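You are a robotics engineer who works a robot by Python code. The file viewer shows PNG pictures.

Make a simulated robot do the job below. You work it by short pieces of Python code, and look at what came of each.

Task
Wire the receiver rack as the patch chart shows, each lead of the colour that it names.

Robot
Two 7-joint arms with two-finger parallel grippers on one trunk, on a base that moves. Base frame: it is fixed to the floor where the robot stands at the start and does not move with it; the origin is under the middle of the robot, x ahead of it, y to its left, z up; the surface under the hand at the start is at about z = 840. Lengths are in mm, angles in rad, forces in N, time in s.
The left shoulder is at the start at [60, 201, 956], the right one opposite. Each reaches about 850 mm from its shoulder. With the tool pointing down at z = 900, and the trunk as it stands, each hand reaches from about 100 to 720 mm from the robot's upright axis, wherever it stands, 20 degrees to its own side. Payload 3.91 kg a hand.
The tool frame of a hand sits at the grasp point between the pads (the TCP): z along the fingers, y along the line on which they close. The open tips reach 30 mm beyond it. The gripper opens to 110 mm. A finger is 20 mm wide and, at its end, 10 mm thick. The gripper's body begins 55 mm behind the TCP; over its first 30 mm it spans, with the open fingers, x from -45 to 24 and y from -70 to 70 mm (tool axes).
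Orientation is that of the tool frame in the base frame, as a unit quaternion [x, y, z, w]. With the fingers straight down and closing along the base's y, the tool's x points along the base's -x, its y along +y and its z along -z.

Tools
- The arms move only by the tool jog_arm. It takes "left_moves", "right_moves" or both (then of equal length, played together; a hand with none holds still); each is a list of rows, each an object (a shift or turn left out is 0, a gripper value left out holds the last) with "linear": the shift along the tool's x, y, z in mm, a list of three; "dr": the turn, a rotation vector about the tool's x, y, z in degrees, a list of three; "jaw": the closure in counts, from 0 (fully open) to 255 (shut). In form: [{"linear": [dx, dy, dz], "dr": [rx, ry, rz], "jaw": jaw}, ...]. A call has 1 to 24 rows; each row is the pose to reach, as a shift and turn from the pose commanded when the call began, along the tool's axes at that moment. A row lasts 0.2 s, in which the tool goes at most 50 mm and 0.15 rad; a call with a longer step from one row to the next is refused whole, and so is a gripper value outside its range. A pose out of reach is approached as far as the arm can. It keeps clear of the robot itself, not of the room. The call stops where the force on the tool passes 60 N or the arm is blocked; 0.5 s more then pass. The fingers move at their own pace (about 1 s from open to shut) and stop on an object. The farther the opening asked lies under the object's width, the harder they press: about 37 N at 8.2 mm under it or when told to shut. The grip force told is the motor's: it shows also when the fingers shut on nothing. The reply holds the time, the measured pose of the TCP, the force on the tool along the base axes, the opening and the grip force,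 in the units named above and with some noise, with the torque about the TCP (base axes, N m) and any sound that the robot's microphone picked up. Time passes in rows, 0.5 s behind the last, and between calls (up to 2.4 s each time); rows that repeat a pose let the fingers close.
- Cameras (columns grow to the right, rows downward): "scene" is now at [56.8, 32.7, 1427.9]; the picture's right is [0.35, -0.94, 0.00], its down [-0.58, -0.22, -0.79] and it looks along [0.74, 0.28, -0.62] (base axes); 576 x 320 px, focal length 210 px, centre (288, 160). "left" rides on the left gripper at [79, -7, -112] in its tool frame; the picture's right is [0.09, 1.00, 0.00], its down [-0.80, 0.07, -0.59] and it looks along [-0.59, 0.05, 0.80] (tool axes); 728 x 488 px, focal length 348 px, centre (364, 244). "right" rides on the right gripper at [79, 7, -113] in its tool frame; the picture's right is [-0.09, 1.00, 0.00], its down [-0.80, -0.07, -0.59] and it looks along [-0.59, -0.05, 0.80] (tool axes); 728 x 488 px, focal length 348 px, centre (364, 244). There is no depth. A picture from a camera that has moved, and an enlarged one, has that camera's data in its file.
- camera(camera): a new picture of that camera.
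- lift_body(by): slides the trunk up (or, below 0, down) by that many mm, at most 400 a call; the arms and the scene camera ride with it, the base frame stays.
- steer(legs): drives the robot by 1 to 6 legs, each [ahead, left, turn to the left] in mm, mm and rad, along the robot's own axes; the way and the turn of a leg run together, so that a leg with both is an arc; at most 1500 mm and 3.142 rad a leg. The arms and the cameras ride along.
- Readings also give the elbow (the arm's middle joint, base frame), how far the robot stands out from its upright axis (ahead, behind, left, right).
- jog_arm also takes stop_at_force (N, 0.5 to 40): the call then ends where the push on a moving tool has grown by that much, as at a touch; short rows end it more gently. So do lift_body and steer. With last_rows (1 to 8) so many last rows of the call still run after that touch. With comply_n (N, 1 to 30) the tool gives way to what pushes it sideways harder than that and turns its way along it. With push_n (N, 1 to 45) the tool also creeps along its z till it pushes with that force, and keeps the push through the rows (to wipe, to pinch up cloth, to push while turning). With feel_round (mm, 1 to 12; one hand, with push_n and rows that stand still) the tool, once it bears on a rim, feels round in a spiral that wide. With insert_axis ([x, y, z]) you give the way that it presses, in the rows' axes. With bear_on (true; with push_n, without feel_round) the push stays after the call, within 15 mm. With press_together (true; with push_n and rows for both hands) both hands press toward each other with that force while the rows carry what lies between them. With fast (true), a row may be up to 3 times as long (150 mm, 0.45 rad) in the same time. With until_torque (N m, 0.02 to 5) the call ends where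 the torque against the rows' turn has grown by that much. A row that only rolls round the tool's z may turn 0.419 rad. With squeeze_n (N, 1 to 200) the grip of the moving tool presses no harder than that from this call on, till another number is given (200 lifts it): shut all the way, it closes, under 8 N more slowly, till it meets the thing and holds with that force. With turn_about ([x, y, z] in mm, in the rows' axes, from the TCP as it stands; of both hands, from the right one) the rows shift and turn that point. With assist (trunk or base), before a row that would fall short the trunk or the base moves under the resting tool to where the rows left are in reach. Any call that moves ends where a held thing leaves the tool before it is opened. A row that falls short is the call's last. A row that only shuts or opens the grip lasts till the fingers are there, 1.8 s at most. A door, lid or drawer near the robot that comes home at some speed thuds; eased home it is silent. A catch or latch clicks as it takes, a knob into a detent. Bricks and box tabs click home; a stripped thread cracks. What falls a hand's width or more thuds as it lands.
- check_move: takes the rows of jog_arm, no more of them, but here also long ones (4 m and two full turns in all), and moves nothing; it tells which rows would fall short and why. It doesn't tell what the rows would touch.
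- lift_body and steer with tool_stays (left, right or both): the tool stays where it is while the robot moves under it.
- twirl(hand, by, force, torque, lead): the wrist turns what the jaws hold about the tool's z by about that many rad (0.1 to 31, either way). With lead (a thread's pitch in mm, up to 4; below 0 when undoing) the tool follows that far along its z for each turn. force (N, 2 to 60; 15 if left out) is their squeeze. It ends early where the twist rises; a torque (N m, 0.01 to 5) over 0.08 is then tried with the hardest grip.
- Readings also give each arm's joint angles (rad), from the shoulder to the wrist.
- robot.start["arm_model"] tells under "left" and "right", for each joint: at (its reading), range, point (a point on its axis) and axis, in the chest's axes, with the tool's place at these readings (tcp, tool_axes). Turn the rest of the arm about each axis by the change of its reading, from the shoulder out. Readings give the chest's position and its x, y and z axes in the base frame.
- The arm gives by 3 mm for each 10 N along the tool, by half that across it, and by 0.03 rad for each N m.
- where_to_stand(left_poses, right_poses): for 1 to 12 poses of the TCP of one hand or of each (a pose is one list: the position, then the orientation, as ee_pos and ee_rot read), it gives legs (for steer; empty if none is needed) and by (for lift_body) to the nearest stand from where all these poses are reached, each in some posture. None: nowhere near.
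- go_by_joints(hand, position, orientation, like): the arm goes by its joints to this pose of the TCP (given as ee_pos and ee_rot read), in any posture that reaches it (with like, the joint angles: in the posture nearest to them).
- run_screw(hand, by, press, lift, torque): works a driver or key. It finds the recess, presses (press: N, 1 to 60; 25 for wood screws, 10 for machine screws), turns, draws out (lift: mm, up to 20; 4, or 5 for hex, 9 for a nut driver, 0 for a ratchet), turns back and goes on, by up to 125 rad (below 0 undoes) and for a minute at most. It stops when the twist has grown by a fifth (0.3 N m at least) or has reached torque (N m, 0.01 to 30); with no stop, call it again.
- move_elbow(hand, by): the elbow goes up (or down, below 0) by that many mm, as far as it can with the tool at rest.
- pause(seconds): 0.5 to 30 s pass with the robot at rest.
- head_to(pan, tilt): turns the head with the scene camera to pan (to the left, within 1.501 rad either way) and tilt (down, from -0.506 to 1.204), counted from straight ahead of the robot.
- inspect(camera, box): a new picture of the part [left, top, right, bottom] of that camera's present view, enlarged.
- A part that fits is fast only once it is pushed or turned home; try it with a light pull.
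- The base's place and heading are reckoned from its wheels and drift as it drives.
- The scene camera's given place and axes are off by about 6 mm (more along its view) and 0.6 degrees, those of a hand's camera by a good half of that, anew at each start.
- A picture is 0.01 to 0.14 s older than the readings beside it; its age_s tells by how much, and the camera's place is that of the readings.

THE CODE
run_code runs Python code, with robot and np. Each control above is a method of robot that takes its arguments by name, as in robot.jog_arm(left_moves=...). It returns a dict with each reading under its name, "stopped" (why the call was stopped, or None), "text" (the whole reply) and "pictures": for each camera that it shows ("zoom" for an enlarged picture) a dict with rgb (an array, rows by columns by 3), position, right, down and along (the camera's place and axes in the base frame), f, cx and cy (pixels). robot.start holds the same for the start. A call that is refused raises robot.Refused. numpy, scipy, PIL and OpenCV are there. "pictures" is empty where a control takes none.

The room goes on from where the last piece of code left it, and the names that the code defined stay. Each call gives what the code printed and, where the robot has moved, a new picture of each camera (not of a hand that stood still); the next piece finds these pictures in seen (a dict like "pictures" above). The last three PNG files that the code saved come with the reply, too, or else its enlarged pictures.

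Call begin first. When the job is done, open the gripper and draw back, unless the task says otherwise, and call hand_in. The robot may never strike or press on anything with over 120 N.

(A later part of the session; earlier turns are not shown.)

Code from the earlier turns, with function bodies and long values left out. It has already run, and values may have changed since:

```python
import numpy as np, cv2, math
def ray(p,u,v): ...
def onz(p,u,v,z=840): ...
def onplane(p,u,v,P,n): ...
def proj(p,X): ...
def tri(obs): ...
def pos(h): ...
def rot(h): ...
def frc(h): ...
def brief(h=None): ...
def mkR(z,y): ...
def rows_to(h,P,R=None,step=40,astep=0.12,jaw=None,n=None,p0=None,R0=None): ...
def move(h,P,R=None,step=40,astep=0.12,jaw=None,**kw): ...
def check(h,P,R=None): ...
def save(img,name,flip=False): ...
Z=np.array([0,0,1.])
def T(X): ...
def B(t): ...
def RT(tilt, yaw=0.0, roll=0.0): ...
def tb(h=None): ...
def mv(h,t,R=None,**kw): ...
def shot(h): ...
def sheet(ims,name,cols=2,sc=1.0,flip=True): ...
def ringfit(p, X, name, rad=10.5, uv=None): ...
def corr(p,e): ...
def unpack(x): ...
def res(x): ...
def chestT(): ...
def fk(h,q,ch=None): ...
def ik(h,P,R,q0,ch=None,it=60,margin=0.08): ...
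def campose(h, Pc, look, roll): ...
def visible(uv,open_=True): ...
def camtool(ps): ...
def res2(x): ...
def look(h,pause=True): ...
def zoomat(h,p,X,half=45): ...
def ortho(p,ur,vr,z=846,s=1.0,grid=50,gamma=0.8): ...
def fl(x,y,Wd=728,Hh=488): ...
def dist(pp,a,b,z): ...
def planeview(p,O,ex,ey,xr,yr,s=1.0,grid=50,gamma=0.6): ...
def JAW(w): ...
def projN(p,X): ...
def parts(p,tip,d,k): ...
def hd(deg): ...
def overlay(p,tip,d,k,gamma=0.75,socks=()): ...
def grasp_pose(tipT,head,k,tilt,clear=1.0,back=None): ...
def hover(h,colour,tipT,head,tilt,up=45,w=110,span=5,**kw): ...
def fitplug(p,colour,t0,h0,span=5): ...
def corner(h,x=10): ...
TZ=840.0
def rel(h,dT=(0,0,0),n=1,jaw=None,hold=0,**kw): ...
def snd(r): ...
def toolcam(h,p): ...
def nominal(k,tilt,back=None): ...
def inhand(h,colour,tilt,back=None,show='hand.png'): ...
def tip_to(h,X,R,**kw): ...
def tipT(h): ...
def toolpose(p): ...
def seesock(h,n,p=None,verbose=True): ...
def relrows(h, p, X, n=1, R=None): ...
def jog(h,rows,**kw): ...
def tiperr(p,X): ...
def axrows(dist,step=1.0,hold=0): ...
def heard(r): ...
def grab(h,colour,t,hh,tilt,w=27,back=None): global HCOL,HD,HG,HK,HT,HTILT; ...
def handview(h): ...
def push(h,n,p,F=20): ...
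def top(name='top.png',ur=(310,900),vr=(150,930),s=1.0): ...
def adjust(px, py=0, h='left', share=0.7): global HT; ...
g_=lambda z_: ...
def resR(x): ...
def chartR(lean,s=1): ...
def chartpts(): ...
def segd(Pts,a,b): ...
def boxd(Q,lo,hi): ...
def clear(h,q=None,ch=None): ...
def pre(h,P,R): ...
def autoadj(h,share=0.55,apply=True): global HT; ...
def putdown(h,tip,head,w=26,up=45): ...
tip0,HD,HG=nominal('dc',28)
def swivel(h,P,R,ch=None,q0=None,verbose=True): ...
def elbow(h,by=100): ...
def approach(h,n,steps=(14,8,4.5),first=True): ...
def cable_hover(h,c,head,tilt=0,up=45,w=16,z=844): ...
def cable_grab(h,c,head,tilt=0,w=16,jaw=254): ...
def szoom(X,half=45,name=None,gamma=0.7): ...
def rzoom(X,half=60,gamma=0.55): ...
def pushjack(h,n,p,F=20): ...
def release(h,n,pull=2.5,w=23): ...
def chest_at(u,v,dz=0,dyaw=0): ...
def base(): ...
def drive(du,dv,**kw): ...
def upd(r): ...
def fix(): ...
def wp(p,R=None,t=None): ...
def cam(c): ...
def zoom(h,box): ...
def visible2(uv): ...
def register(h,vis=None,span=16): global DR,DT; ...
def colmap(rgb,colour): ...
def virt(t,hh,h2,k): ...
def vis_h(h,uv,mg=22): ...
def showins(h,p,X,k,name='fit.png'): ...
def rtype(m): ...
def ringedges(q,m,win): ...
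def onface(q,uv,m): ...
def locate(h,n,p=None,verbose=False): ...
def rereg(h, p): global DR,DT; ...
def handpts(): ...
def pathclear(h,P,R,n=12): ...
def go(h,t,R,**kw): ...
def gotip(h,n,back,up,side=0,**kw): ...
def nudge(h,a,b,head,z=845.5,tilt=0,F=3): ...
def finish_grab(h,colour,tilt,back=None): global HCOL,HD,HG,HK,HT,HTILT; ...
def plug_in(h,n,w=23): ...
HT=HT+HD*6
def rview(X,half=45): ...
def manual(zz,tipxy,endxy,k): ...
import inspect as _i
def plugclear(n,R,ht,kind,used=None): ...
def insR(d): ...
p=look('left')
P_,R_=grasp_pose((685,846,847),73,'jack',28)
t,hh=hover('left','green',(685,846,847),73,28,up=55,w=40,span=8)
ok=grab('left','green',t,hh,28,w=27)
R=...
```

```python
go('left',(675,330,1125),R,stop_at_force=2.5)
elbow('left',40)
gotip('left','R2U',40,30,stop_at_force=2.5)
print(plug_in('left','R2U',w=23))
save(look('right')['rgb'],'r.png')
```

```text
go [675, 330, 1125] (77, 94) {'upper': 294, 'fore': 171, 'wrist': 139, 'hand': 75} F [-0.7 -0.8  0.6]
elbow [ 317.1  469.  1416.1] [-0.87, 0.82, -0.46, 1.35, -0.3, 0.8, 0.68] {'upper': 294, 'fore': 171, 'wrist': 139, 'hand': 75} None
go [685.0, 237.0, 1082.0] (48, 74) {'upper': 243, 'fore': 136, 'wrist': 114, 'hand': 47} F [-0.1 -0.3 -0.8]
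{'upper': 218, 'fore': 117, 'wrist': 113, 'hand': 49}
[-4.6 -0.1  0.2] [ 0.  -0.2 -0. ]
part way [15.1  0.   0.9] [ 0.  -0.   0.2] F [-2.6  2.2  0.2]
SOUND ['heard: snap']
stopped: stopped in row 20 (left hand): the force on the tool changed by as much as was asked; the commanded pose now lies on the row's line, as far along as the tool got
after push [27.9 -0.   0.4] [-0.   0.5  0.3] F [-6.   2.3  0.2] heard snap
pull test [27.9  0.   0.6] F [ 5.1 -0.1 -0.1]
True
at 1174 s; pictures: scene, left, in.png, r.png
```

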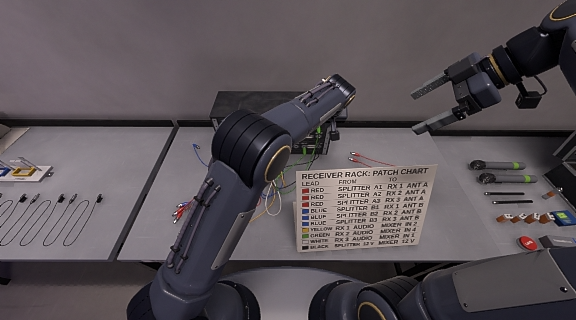

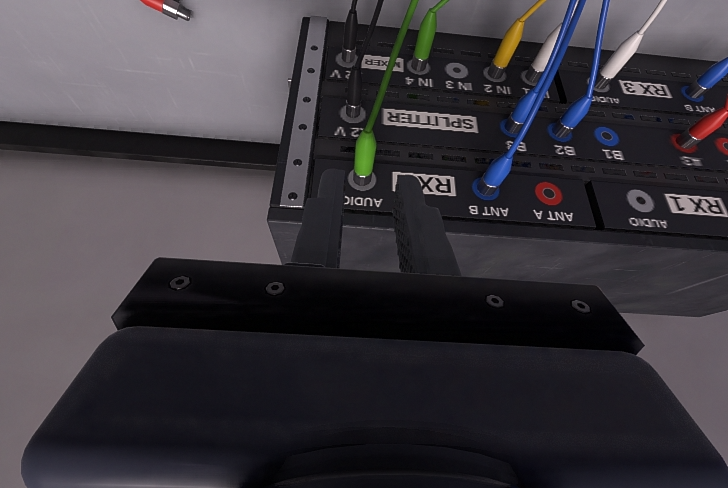

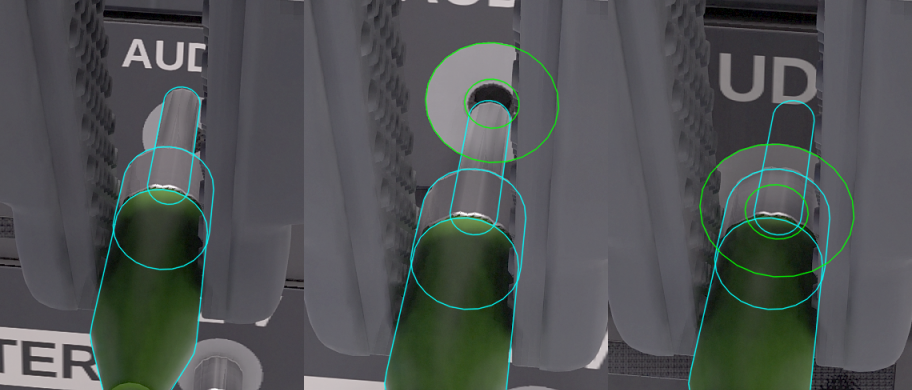

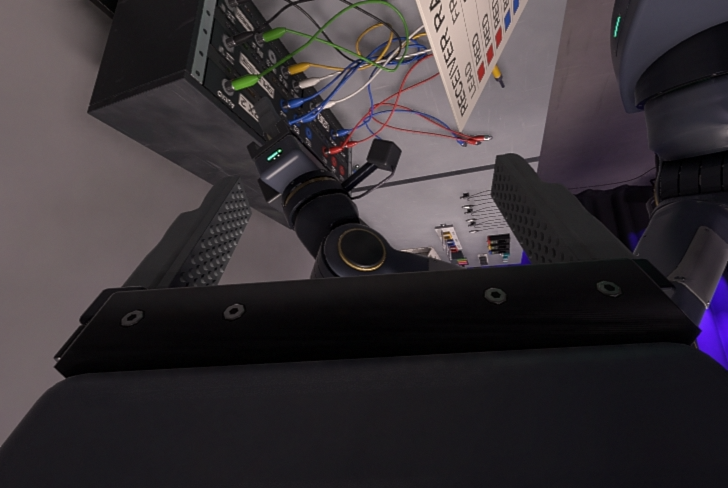

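```python
go('left',(680,300,1150),RT(25,0))
go('left',(620,520,1150),RT(15,0))
go('left',(450,760,1000),RT(0,0),jaw=JAW(110))
p=look('left')
save(ortho(p,(400,600),(660,860),TZ+7,0.25,25),'o.png')
for tp,h_ in(((447,771,847),165),((474,789,847),135),((515,785,847),110)):
    P_,R_=grasp_pose(tp,h_,'coax',28); pre('left',P_+Z*55,R_); pre('left',P_,R_)
print([j['range'] for j in robot.start['arm_model']['left']['joints']] if 'joints' in robot.start['arm_model']['left'] else robot.start['arm_model']['left'].keys())
```

```text
go [680, 300, 1150] (78, 67) {'upper': 283, 'fore': 203, 'wrist': 169, 'hand': 108} F [ 0.  -0.4  0.3]
go [620, 520, 1150] (108, 105) {'upper': 324, 'fore': 271, 'wrist': 233, 'hand': 179} F [0.5 0.2 0.2]
go [450, 760, 1000] (179, 156) {'upper': 324, 'fore': 396, 'wrist': 391, 'hand': 369} F [-0.3 -0.6 -0.2]
pre True [-0.33, 1.14, -1.2, 1.61, 0.4, 1.11, 2.13] {'upper': 213, 'fore': 232, 'wrist': 372, 'hand': 361}
pre True [-0.26, 1.26, -1.16, 1.58, 0.51, 1.04, 2.11] {'upper': 185, 'fore': 203, 'wrist': 375, 'hand': 369}
pre True [-0.43, 1.12, -1.17, 1.7, 0.27, 0.86, 1.81] {'upper': 209, 'fore': 222, 'wrist': 329, 'hand': 324}
pre True [-0.37, 1.26, -1.13, 1.67, 0.4, 0.79, 1.78] {'upper': 171, 'fore': 188, 'wrist': 332, 'hand': 337}
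pre True [-0.51, 1.11, -1.13, 1.77, 0.2, 0.65, 1.55] {'upper': 211, 'fore': 211, 'wrist': 292, 'hand': 276}
pre True [-0.45, 1.26, -1.1, 1.74, 0.35, 0.56, 1.49] {'upper': 167, 'fore': 176, 'wrist': 296, 'hand': 288}
dict_keys(['at', 'range', 'point', 'axis', 'slides', 'tcp', 'tool_axes'])
at 1180 s; pictures: scene, left, o.png
```

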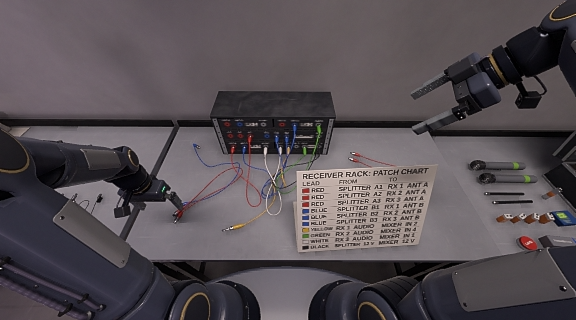

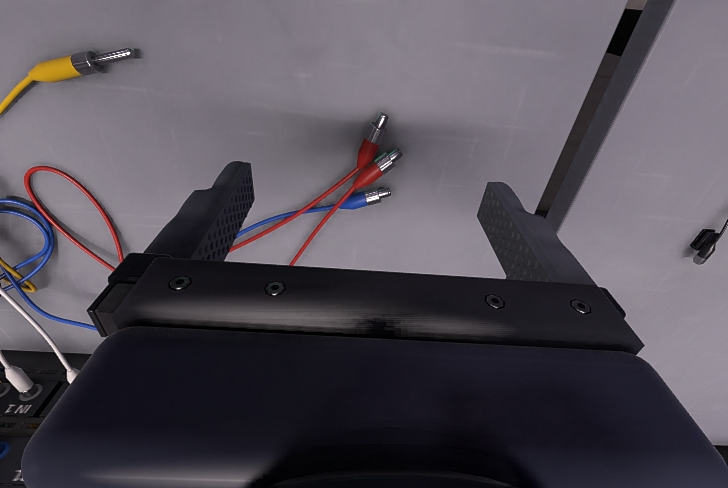

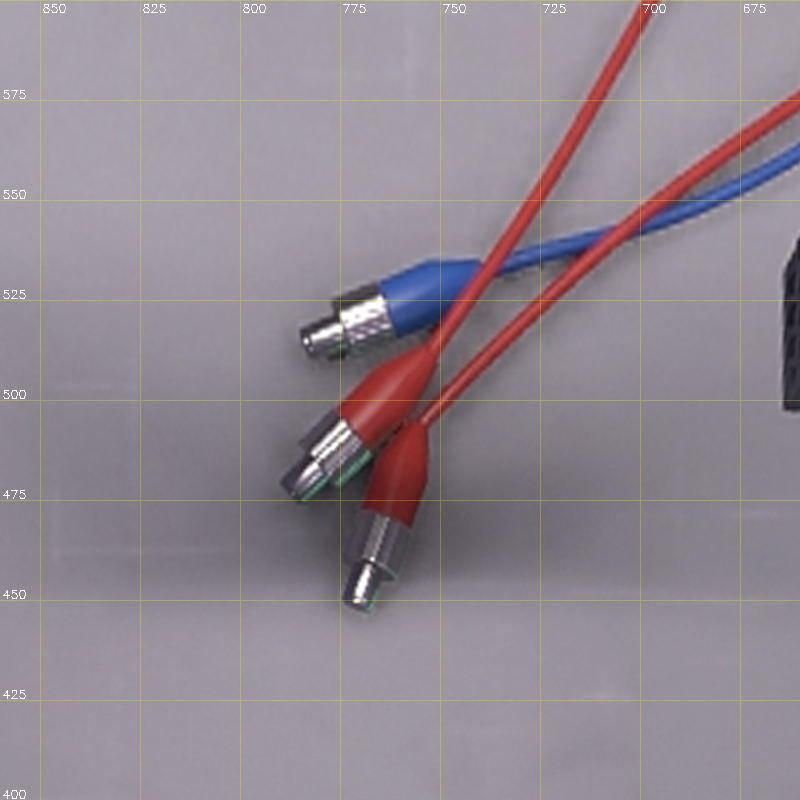

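```python
go('left',(460,760,1000),RT(0,80),jaw=JAW(40))
elbow('left',50)
go('left',(460,765,990),RT(0,163),jaw=JAW(40))
t,hh=hover('left','red',(447.5,770.5,847),163,10,up=50,w=40,span=3); print(clear('left'))
```

```text
go [460, 760, 1000] (322, 277) {'upper': 324, 'fore': 388, 'wrist': 389, 'hand': 322} F [0.4 0.2 0.8]
elbow [ 290.2  637.7 1439.6] [-0.26, 0.42, -0.91, 1.95, 0.04, 0.74, 0.78] {'upper': 324, 'fore': 389, 'wrist': 389, 'hand': 322} None
go [460, 765, 990] (323, 237) {'upper': 322, 'fore': 364, 'wrist': 394, 'hand': 368} F [0.5 0.1 0.2]
plug [447.8 769.1 847. ] 165.8
left T [475.7 760.4 922.9] z [-0.163, 0.053, -0.985] y [-0.297, -0.955, -0.002] F [-0.3 -0.5 -0.2] w 40.7 gf 0.0 q [-0.3, 0.89, -1.1, 1.84, 0.5, 0.76, 1.93] elb [ 412.3  567.5 1357.9]
{'upper': 277, 'fore': 302, 'wrist': 378, 'hand': 360}
at 1188 s; pictures: scene, left, fit.png
```

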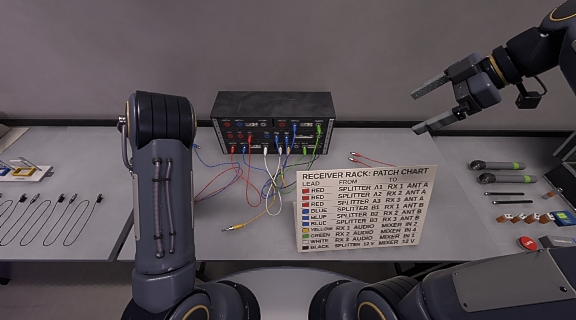

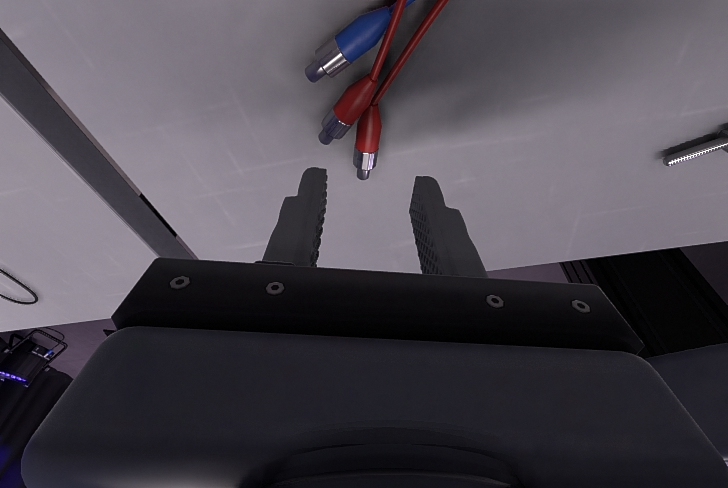

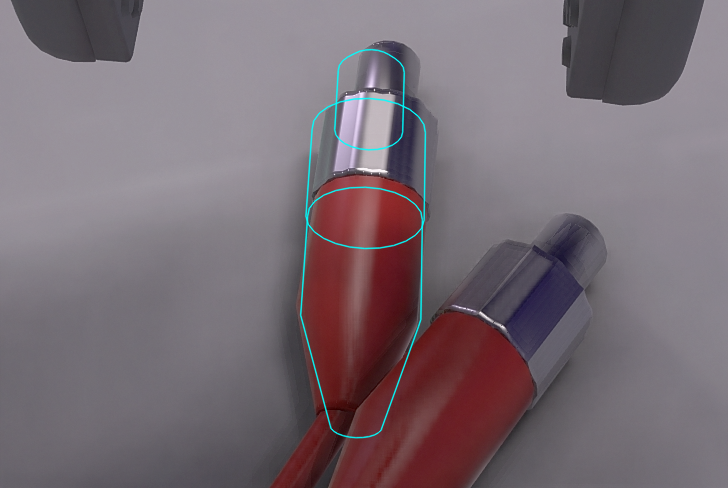

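```python
ok=grab('left','red',np.array([446.5,770.3,847]),161,3,w=20,back=8); print(ok)
if ok:
    putdown('left',(468,700),140,w=26,up=50)
    t,hh=hover('left','red',(468,700,847),140,28,up=55,w=40,span=6); print(clear('left'))
```

```text
stopped: stopped in row 6 (left hand): the force on the tool changed by as much as was asked; the commanded pose now lies on the row's line, as far along as the tool got
touch at [462.9 764.9 838.9] aim [463.5 764.4 840. ]
width 12.8
width 12.8 F [-1.   0.4  1.1]
True
stopped: stopped in row 6 (left hand): the force on the tool changed by as much as was asked; the commanded pose now lies on the row's line, as far along as the tool got
down at [481.1 687.9 840.2]
plug [467.2 700.4 847. ] 143.5
left T [498.  677.  925.6] z [-0.364, 0.299, -0.882] y [-0.64, -0.769, 0.003] F [-0.5 -0.  -0.1] w 40.0 gf 0.1 q [-0.6, 1.16, -1.13, 1.76, 0.32, 0.95, 2.02] elb [ 418.3  447.5 1320.7]
{'upper': 193, 'fore': 178, 'wrist': 251, 'hand': 251}
at 1203 s; pictures: scene, left, hand.png, fit.png
```

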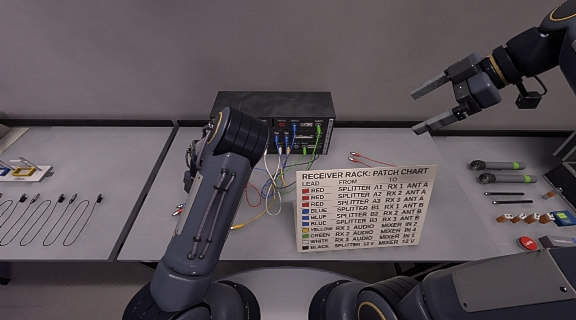

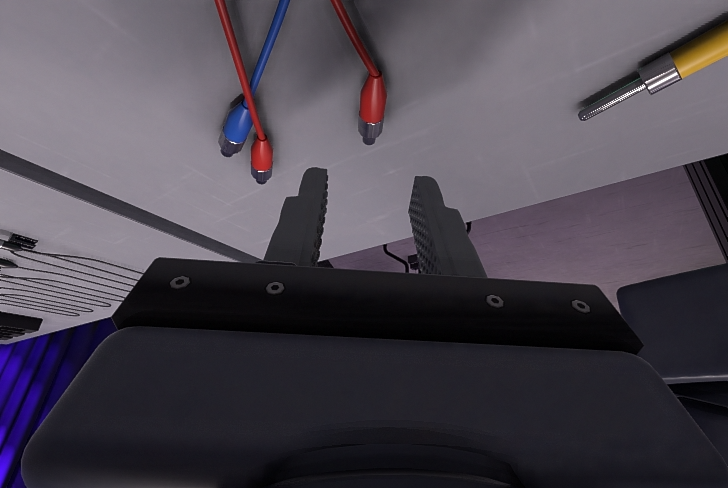

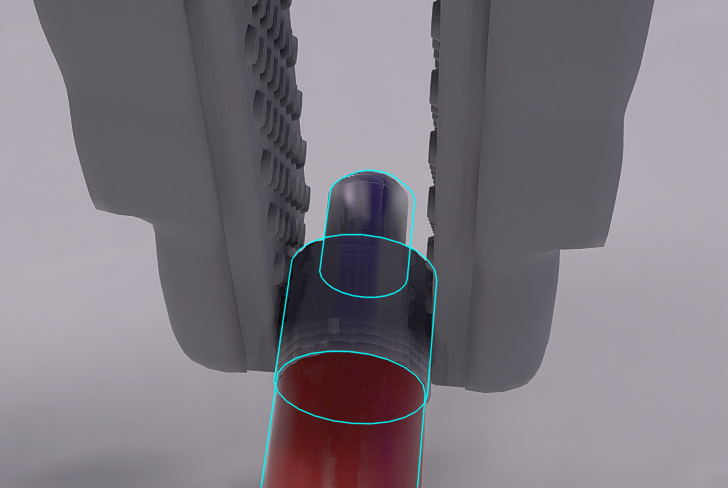

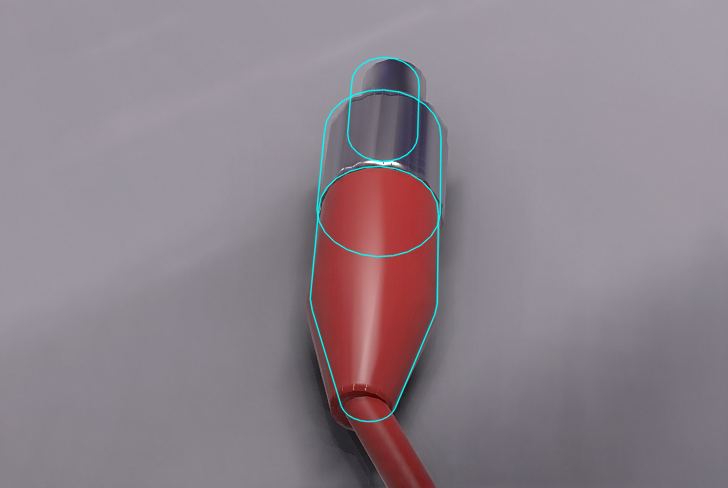

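```python
ok=grab('left','red',np.array([467.6,700.9,847]),140.5,28,w=27); print(ok)
if ok:
    autoadj('left'); R=insR(HD)
    go('left',(520,690,1000),RT(25,110),stop_at_force=2.5)
    go('left',(570,670,1040),RT(25,50),stop_at_force=2.5)
    go('left',(640,620,1050),R,stop_at_force=2.5)
    elbow('left',40)
    save(look('right')['rgb'],'r.png')
```

```text
stopped: stopped in row 6 (left hand): the force on the tool changed by as much as was asked; the commanded pose now lies on the row's line, as far along as the tool got
touch at [492.5 679.9 839.6] aim [493.4 679.6 840. ]
width 12.9
width 12.9 F [0.8 0.3 0.1]
True
auto shift -1.25 contrast 1.0 0.0
go [520, 690, 1000] (208, 152) {'upper': 263, 'fore': 224, 'wrist': 250, 'hand': 206} F [-0.3 -0.2  0.5]
go [570, 670, 1040] (191, 169) {'upper': 324, 'fore': 252, 'wrist': 257, 'hand': 201} F [ 0.4  0.  -0.3]
go [640, 620, 1050] (202, 119) {'upper': 324, 'fore': 272, 'wrist': 265, 'hand': 240} F [0.3 0.2 0.9]
elbow [ 300.3  636.7 1432.7] [-0.27, 0.46, -0.4, 1.82, -0.29, 0.39, 0.11] {'upper': 324, 'fore': 272, 'wrist': 265, 'hand': 240} None
at 1222 s; pictures: scene, left, hand.png, r.png
```

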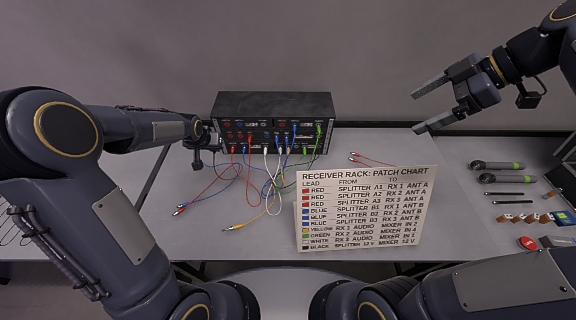

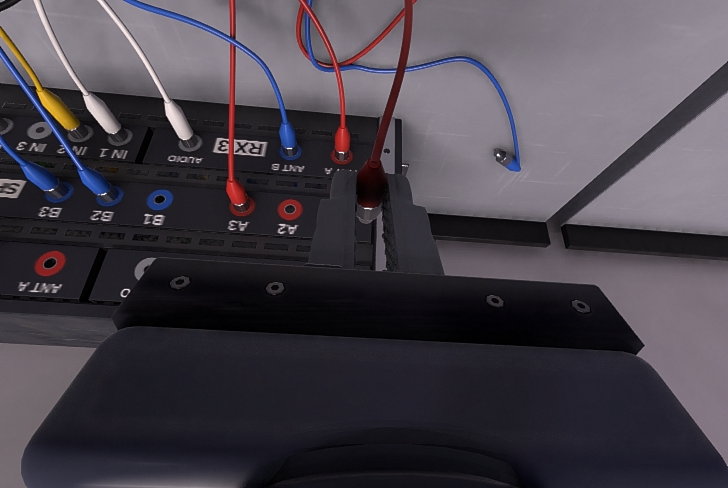

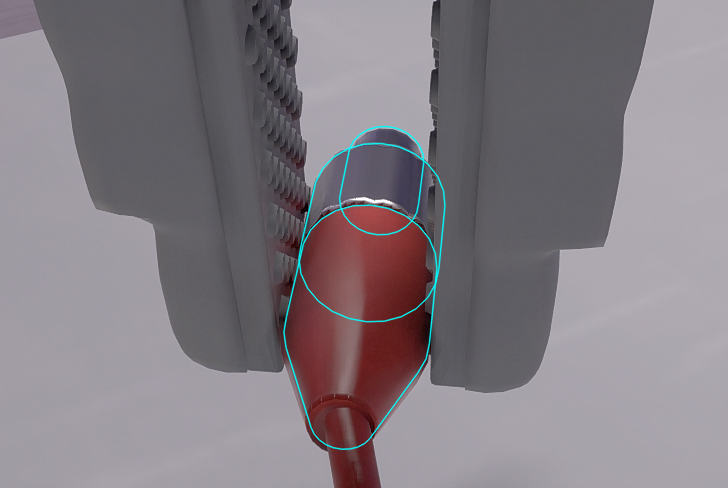

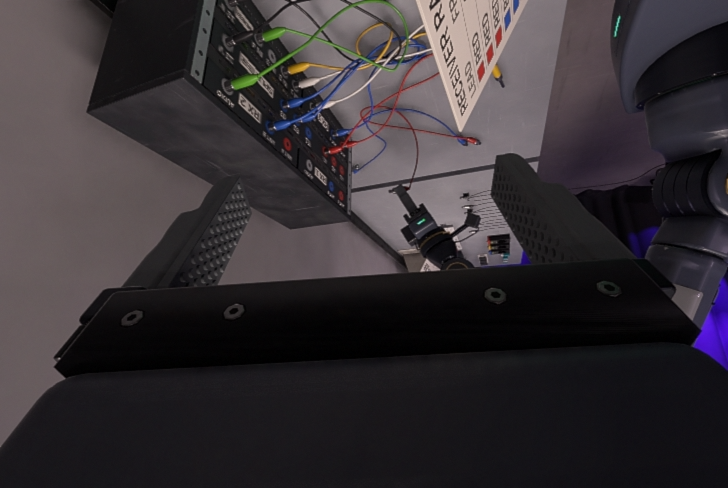

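```python
gotip('left','A1',42,20,stop_at_force=2.5)
print(plug_in('left','A1',w=23))
```

```text
go [703.0, 601.0, 1007.0] (238, 56) {'upper': 316, 'fore': 255, 'wrist': 259, 'hand': 239} F [ 0.3 -0.2 -0.3]
{'upper': 305, 'fore': 255, 'wrist': 264, 'hand': 247}
[-4.8  0.4  0.2] [-0.   0.   0.1]
SOUND ['heard: snap']
after push [10.2  0.1 -0.2] [-0.   1.   0.2] F [-18.3   0.8   3.4] heard snap
pull test [10.1  0.1 -0.1] F [ 3.5 -1.8 -1.6]
True
at 1243 s; pictures: scene, left, in.png
```

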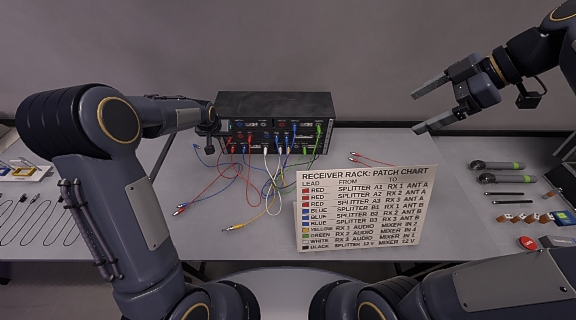

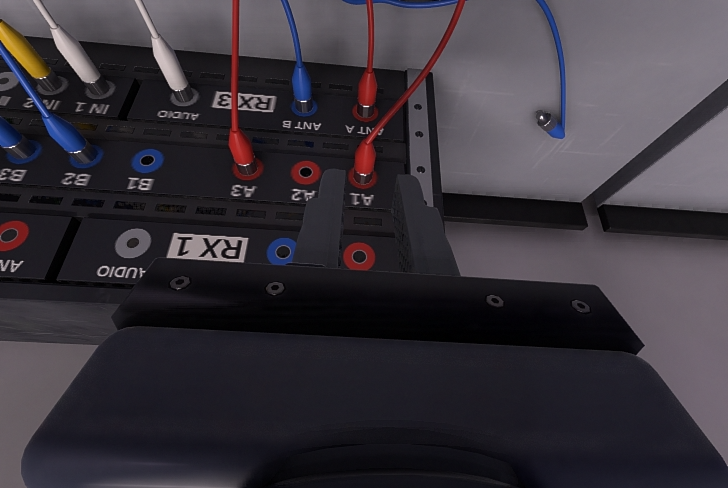

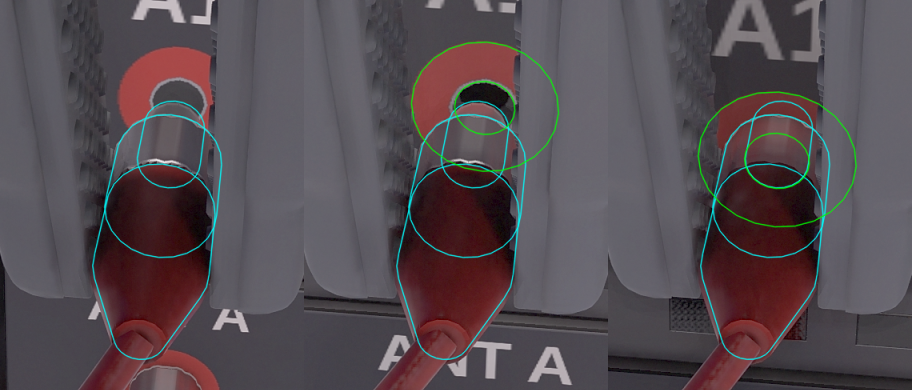

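```python
go('left',(620,660,1060),RT(20,20))
go('left',(520,740,1020),RT(20,90),jaw=JAW(40))
elbow('left',40)
t,hh=hover('left','red',(476,788,847),136,28,up=55,w=40,span=6); print(clear('left'))
```

```text
go [620, 660, 1060] (243, 58) {'upper': 324, 'fore': 298, 'wrist': 293, 'hand': 254} F [-0.3 -0.2  0. ]
go [520, 740, 1020] (234, 134) {'upper': 318, 'fore': 302, 'wrist': 314, 'hand': 262} F [-0.4  0.4  0.4]
elbow [ 313.7  586.6 1434.7] [-0.5, 0.55, -0.9, 1.89, -0.38, 0.71, 1.56] {'upper': 325, 'fore': 308, 'wrist': 314, 'hand': 262} None
plug [475.9 788.5 847. ] 129.9
left T [502.  759.9 925.2] z [-0.338, 0.329, -0.882] y [-0.695, -0.719, -0.002] F [-0.1  0.5  0.6] w 40.0 gf 0.0 q [-0.32, 0.96, -0.92, 1.7, -0.08, 0.85, 2.1] elb [ 422.6  553.7 1343. ]
{'upper': 261, 'fore': 268, 'wrist': 329, 'hand': 325}
at 1250 s; pictures: scene, left, fit.png
```

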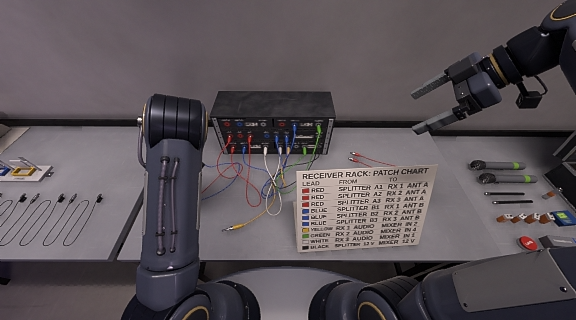

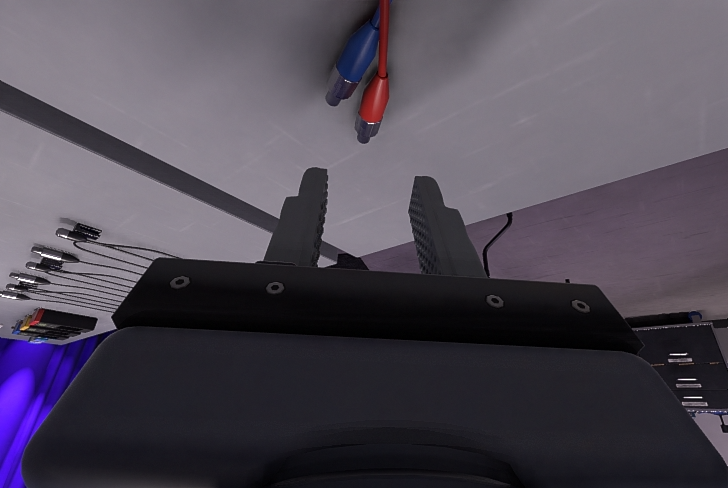

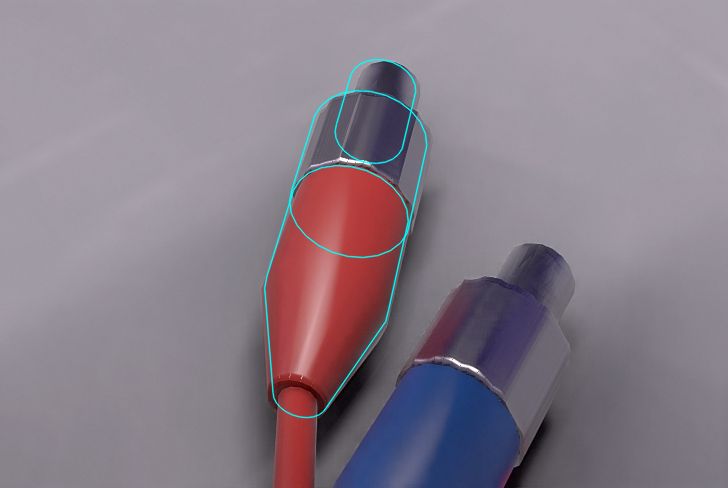

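```python
t2=t+2.0*T(hd(hh+90))
print(t2)
ok=grab('left','red',t2,129,28,w=20,back=22); print(ok)
if ok: autoadj('left')
```

```text
[474.4 787.2 847. ]
stopped: stopped in row 4 (left hand): the force on the tool changed by as much as was asked; the commanded pose now lies on the row's line, as far along as the tool got
touch at [494.1 763.1 846. ] aim [494.5 762.3 840. ]
HIGH
False
at 1253 s; pictures: scene, left
```

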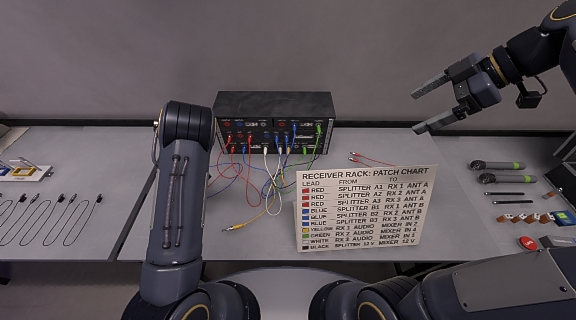

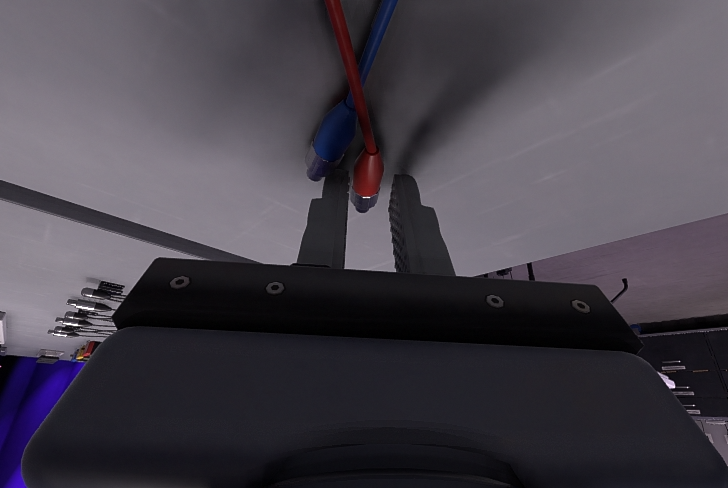

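```python
save(zoom('left',[290,110,440,230])['rgb'],'z.png',True); print(T(frc('left')))
```

```text
[-0.5  0.3  0.7]
at 1253 s; pictures: z.png
```

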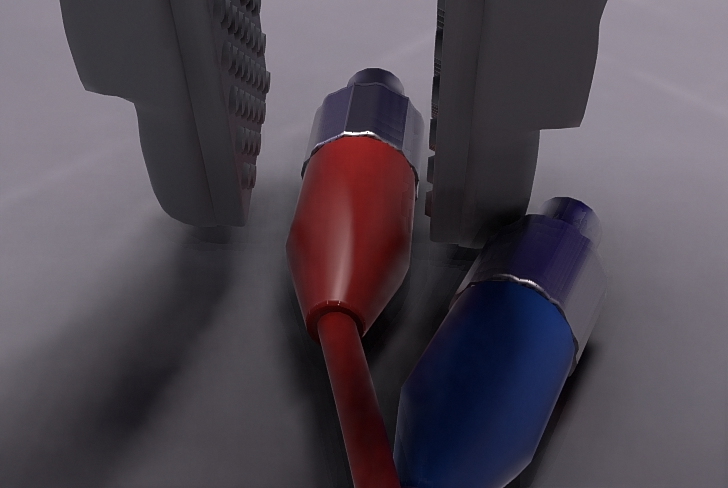

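```python
rel('left',(0,0,0.5))
rel('left',tuple(-2.0*T(hd(hh+90))),jaw=JAW(32),hold=1)
rel('left',jaw=JAW(23),hold=1)
P,R=grasp_pose(t,129,'coax',28,clear=0,back=22.5)
r=move('left',P-Z*4,R,step=2,stop_at_force=3); print(corner('left'))
save(zoom('left',[290,110,440,230])['rgb'],'z.png',True)
```

```text
stopped: stopped in row 6 (left hand): the force on the tool changed by as much as was asked; the commanded pose now lies on the row's line, as far along as the tool got
[497.5 763.6 840.1]
at 1257 s; pictures: scene, left, z.png
```

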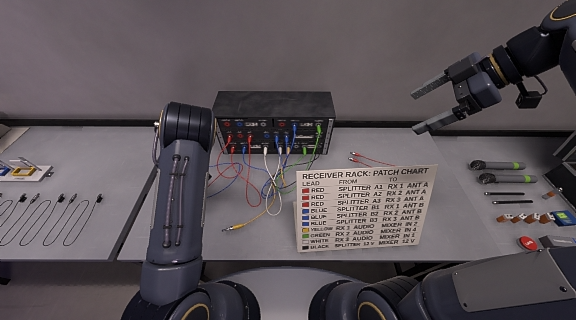

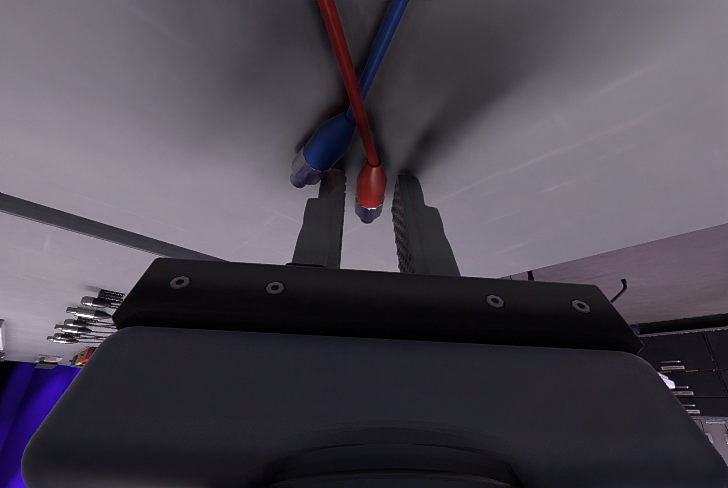

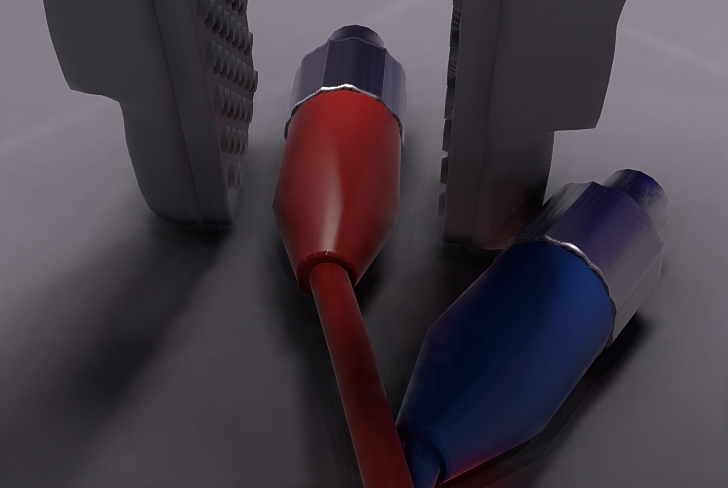

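```python
ok=finish_grab('left','red',28,back=22.5); print(ok)
if ok:
    autoadj('left'); R=insR(HD)
    go('left',(530,740,1000),RT(25,100),stop_at_force=2.5)
    go('left',(580,700,1060),RT(25,45),stop_at_force=2.5)
    go('left',(650,630,1090),R,stop_at_force=2.5)
    elbow('left',40)
    save(look('right')['rgb'],'r.png')
```

```text
width 12.6
width 12.7 F [ 0.1 -0.7  0.5]
True
auto shift -2.15 contrast 1.0 0.0
go [530, 740, 1000] (253, 169) {'upper': 306, 'fore': 284, 'wrist': 299, 'hand': 255} F [1.  0.7 0. ]
go [580, 700, 1060] (232, 167) {'upper': 325, 'fore': 293, 'wrist': 297, 'hand': 241} F [-0.7  0.2 -1.1]
go [650, 630, 1090] (240, 109) {'upper': 325, 'fore': 304, 'wrist': 292, 'hand': 263} F [ 0.5 -0.3 -0.3]
elbow [ 287.5  626.2 1438.7] [-0.36, 0.43, -0.5, 1.72, -0.16, 0.52, -0.02] {'upper': 325, 'fore': 303, 'wrist': 291, 'hand': 262} None
at 1274 s; pictures: scene, left, hand.png, r.png
```

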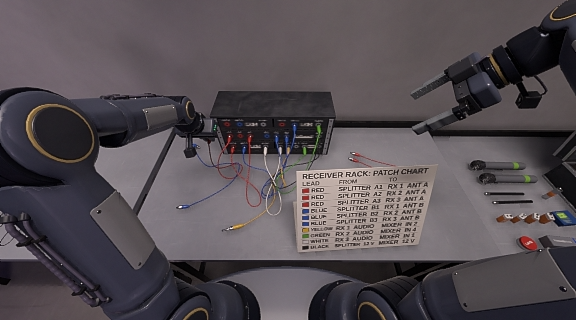

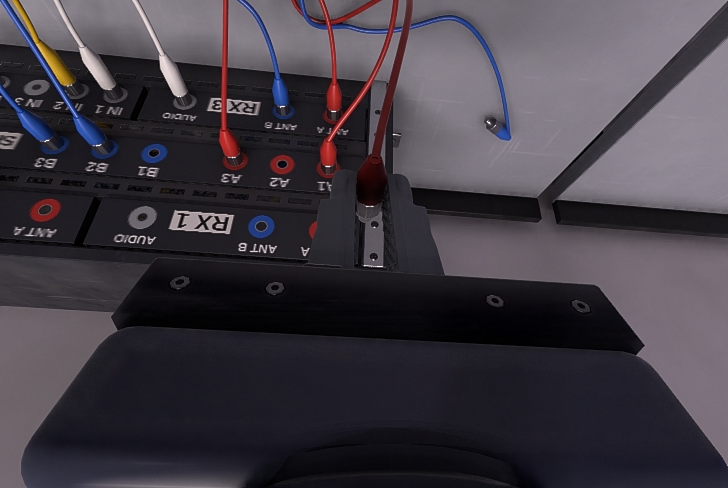

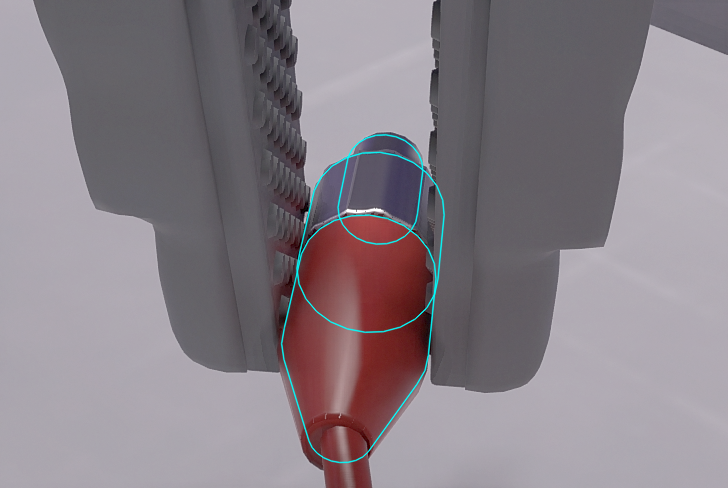

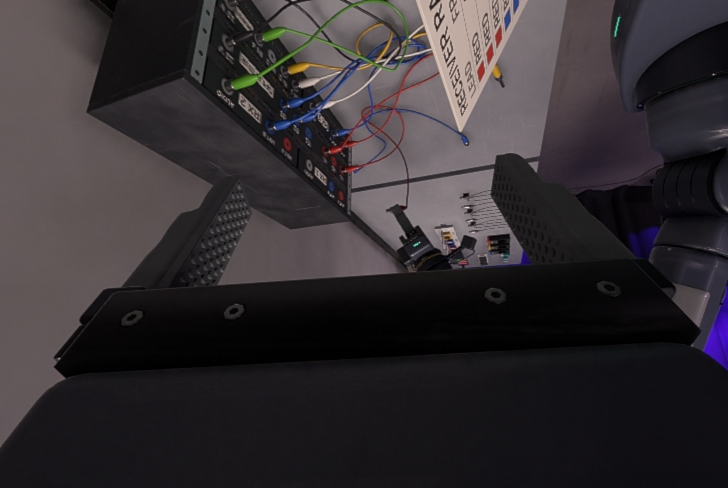

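```python
gotip('left','R1A',42,15,stop_at_force=2.5)
print(plug_in('left','R1A',w=23))
```

```text
go [705.0, 601.0, 1067.0] (245, 54) {'upper': 325, 'fore': 279, 'wrist': 276, 'hand': 246} F [0.7 0.3 0.5]
{'upper': 317, 'fore': 281, 'wrist': 285, 'hand': 251}
[-4.4  0.1 -0.7] [ 0. -0. -0.]
[-4.2 -0.3  0.6] [ 0. -0. -0.]
[-4.2  0.2 -0.3] [-0.  0.  0.]
SOUND ['heard: snap']
after push [10.1  0.1 -0.5] [-0.   1.2  0.1] F [-18.5   0.1   2.3] heard snap
pull test [10.   0.2 -0.3] F [ 2.9 -0.1 -1.2]
True
at 1295 s; pictures: scene, left, in.png
```

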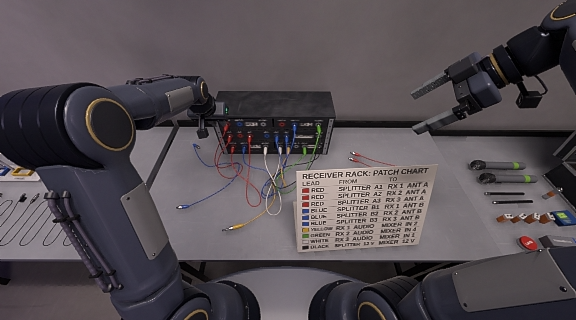

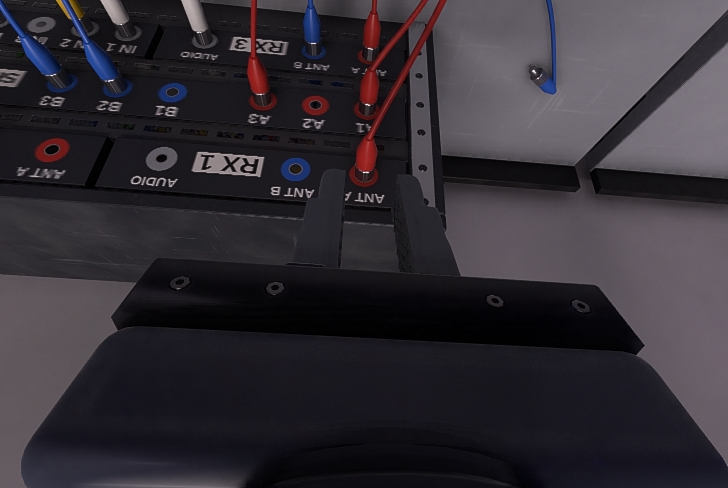

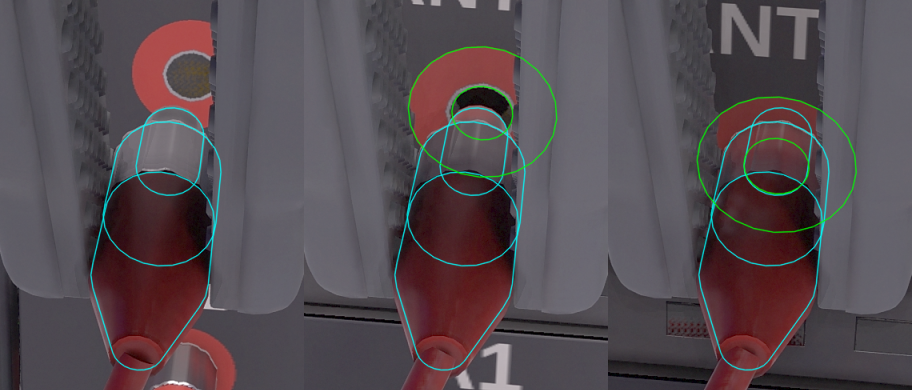

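```python
go('left',(600,640,1130),RT(10,0),jaw=JAW(110))
go('left',(570,640,1130),RT(-5,0),jaw=JAW(110))
p=look('left')
save(ortho(p,(380,860),(380,880),TZ+5,0.6,50),'o.png')
```

```text
go [600, 640, 1130] (253, 66) {'upper': 323, 'fore': 343, 'wrist': 314, 'hand': 268} F [-0.8  0.3  0.2]
go [570, 640, 1130] (267, 171) {'upper': 323, 'fore': 348, 'wrist': 317, 'hand': 267} F [1.1 0.1 0.4]
at 1298 s; pictures: scene, left, o.png
```

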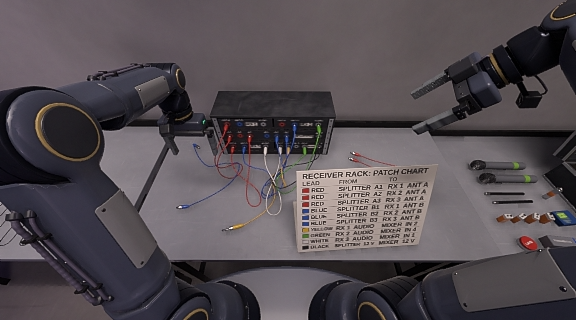

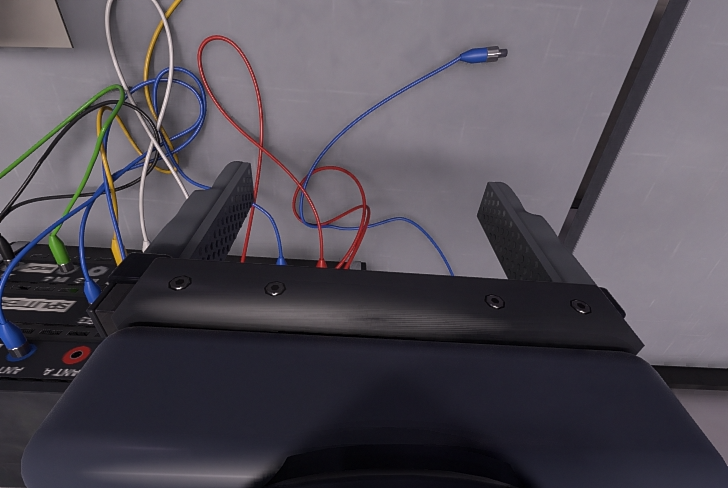

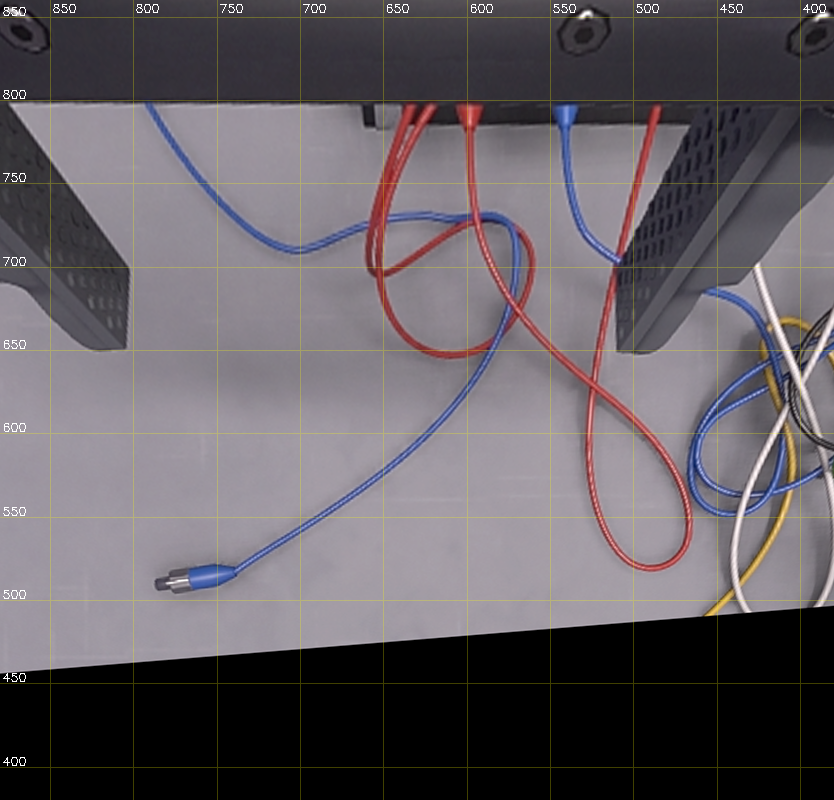

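```python
go('left',(530,740,1020),RT(20,70),jaw=JAW(40))
elbow('left',40)
t,hh=hover('left','blue',(510,787,847),97,28,up=55,w=40,span=6); print(clear('left'))
```

```text
go [530, 740, 1020] (258, 188) {'upper': 324, 'fore': 311, 'wrist': 318, 'hand': 261} F [-0.7  0.  -1. ]
elbow [ 310.4  576.3 1437.6] [-0.57, 0.55, -1.01, 1.93, -0.26, 0.56, 1.11] {'upper': 323, 'fore': 311, 'wrist': 318, 'hand': 261} None
plug [505.5 785.3 847. ] 101.4
left T [516.  747.8 927. ] z [-0.061, 0.465, -0.883] y [-0.993, -0.121, 0.005] F [-0.2  0.1 -0.3] w 40.3 gf 0.2 q [-0.51, 0.99, -1.05, 1.91, -0.04, 0.45, 1.54] elb [ 406.4  502.9 1354.2]
{'upper': 243, 'fore': 230, 'wrist': 280, 'hand': 261}
at 1303 s; pictures: scene, left, fit.png
```

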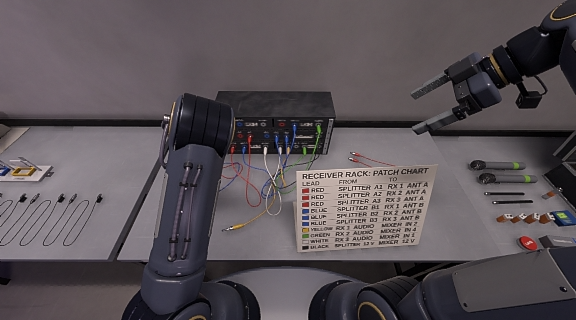

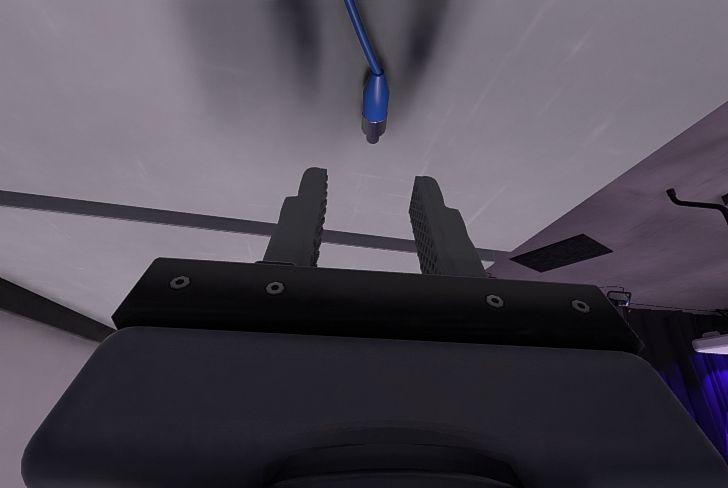

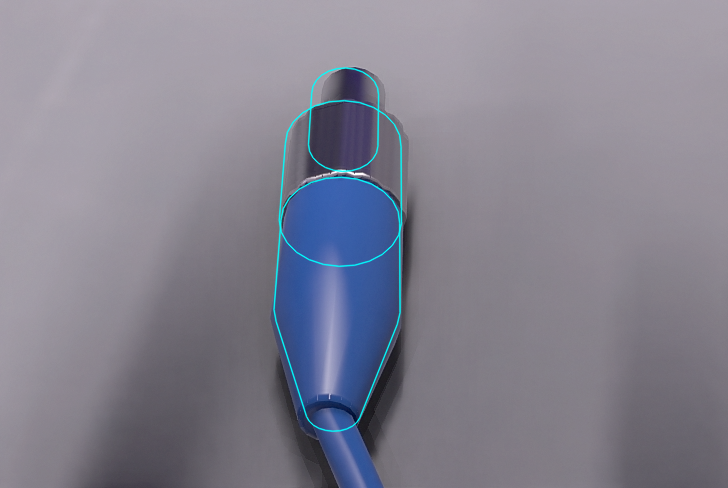

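```python
ok=grab('left','blue',t+np.array([1.3,0.3,0]),98.5,28,w=27); print(ok)
if ok:
    autoadj('left'); R=insR(HD)
    go('left',(540,700,960),RT(28,65),stop_at_force=2.5)
    go('left',(590,600,1010),RT(28,20),stop_at_force=2.5)
    elbow('left',60)
    go('left',(655,470,1030),R,stop_at_force=2.5)
    elbow('left',40)
    save(look('right')['rgb'],'r.png'); print(plugclear('B1',R,HT,'coax'))
```

```text
stopped: stopped in row 8 (left hand): the force on the tool changed by as much as was asked; the commanded pose now lies on the row's line, as far along as the tool got
touch at [510.8 752.6 840.2] aim [511.8 752.4 840. ]
width 12.8
width 12.8 F [ 0.  -0.5 -0.5]
True
auto shift 5.25 contrast 1.0 0.48
go [540, 700, 960] (216, 191) {'upper': 280, 'fore': 227, 'wrist': 242, 'hand': 214} F [1.1 0.  1.3]
go [590, 600, 1010] (185, 161) {'upper': 323, 'fore': 206, 'wrist': 208, 'hand': 186} F [-0.3 -0.4 -0.8]
elbow [ 310.4  557.4 1435. ] [-0.66, 0.59, -0.77, 2.03, -0.49, 0.23, 0.8] {'upper': 324, 'fore': 206, 'wrist': 208, 'hand': 186} None
go [655, 470, 1030] (105, 104) {'upper': 309, 'fore': 138, 'wrist': 132, 'hand': 103} F [-0.2  0.1 -1.4]
elbow [ 333.3  537.4 1420.7] [-0.63, 0.69, -0.46, 1.75, -0.45, 0.39, 0.62] {'upper': 309, 'fore': 139, 'wrist': 133, 'hand': 103} None
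{'B2': np.float64(12.8)}
at 1328 s; pictures: scene, left, hand.png, r.png
```

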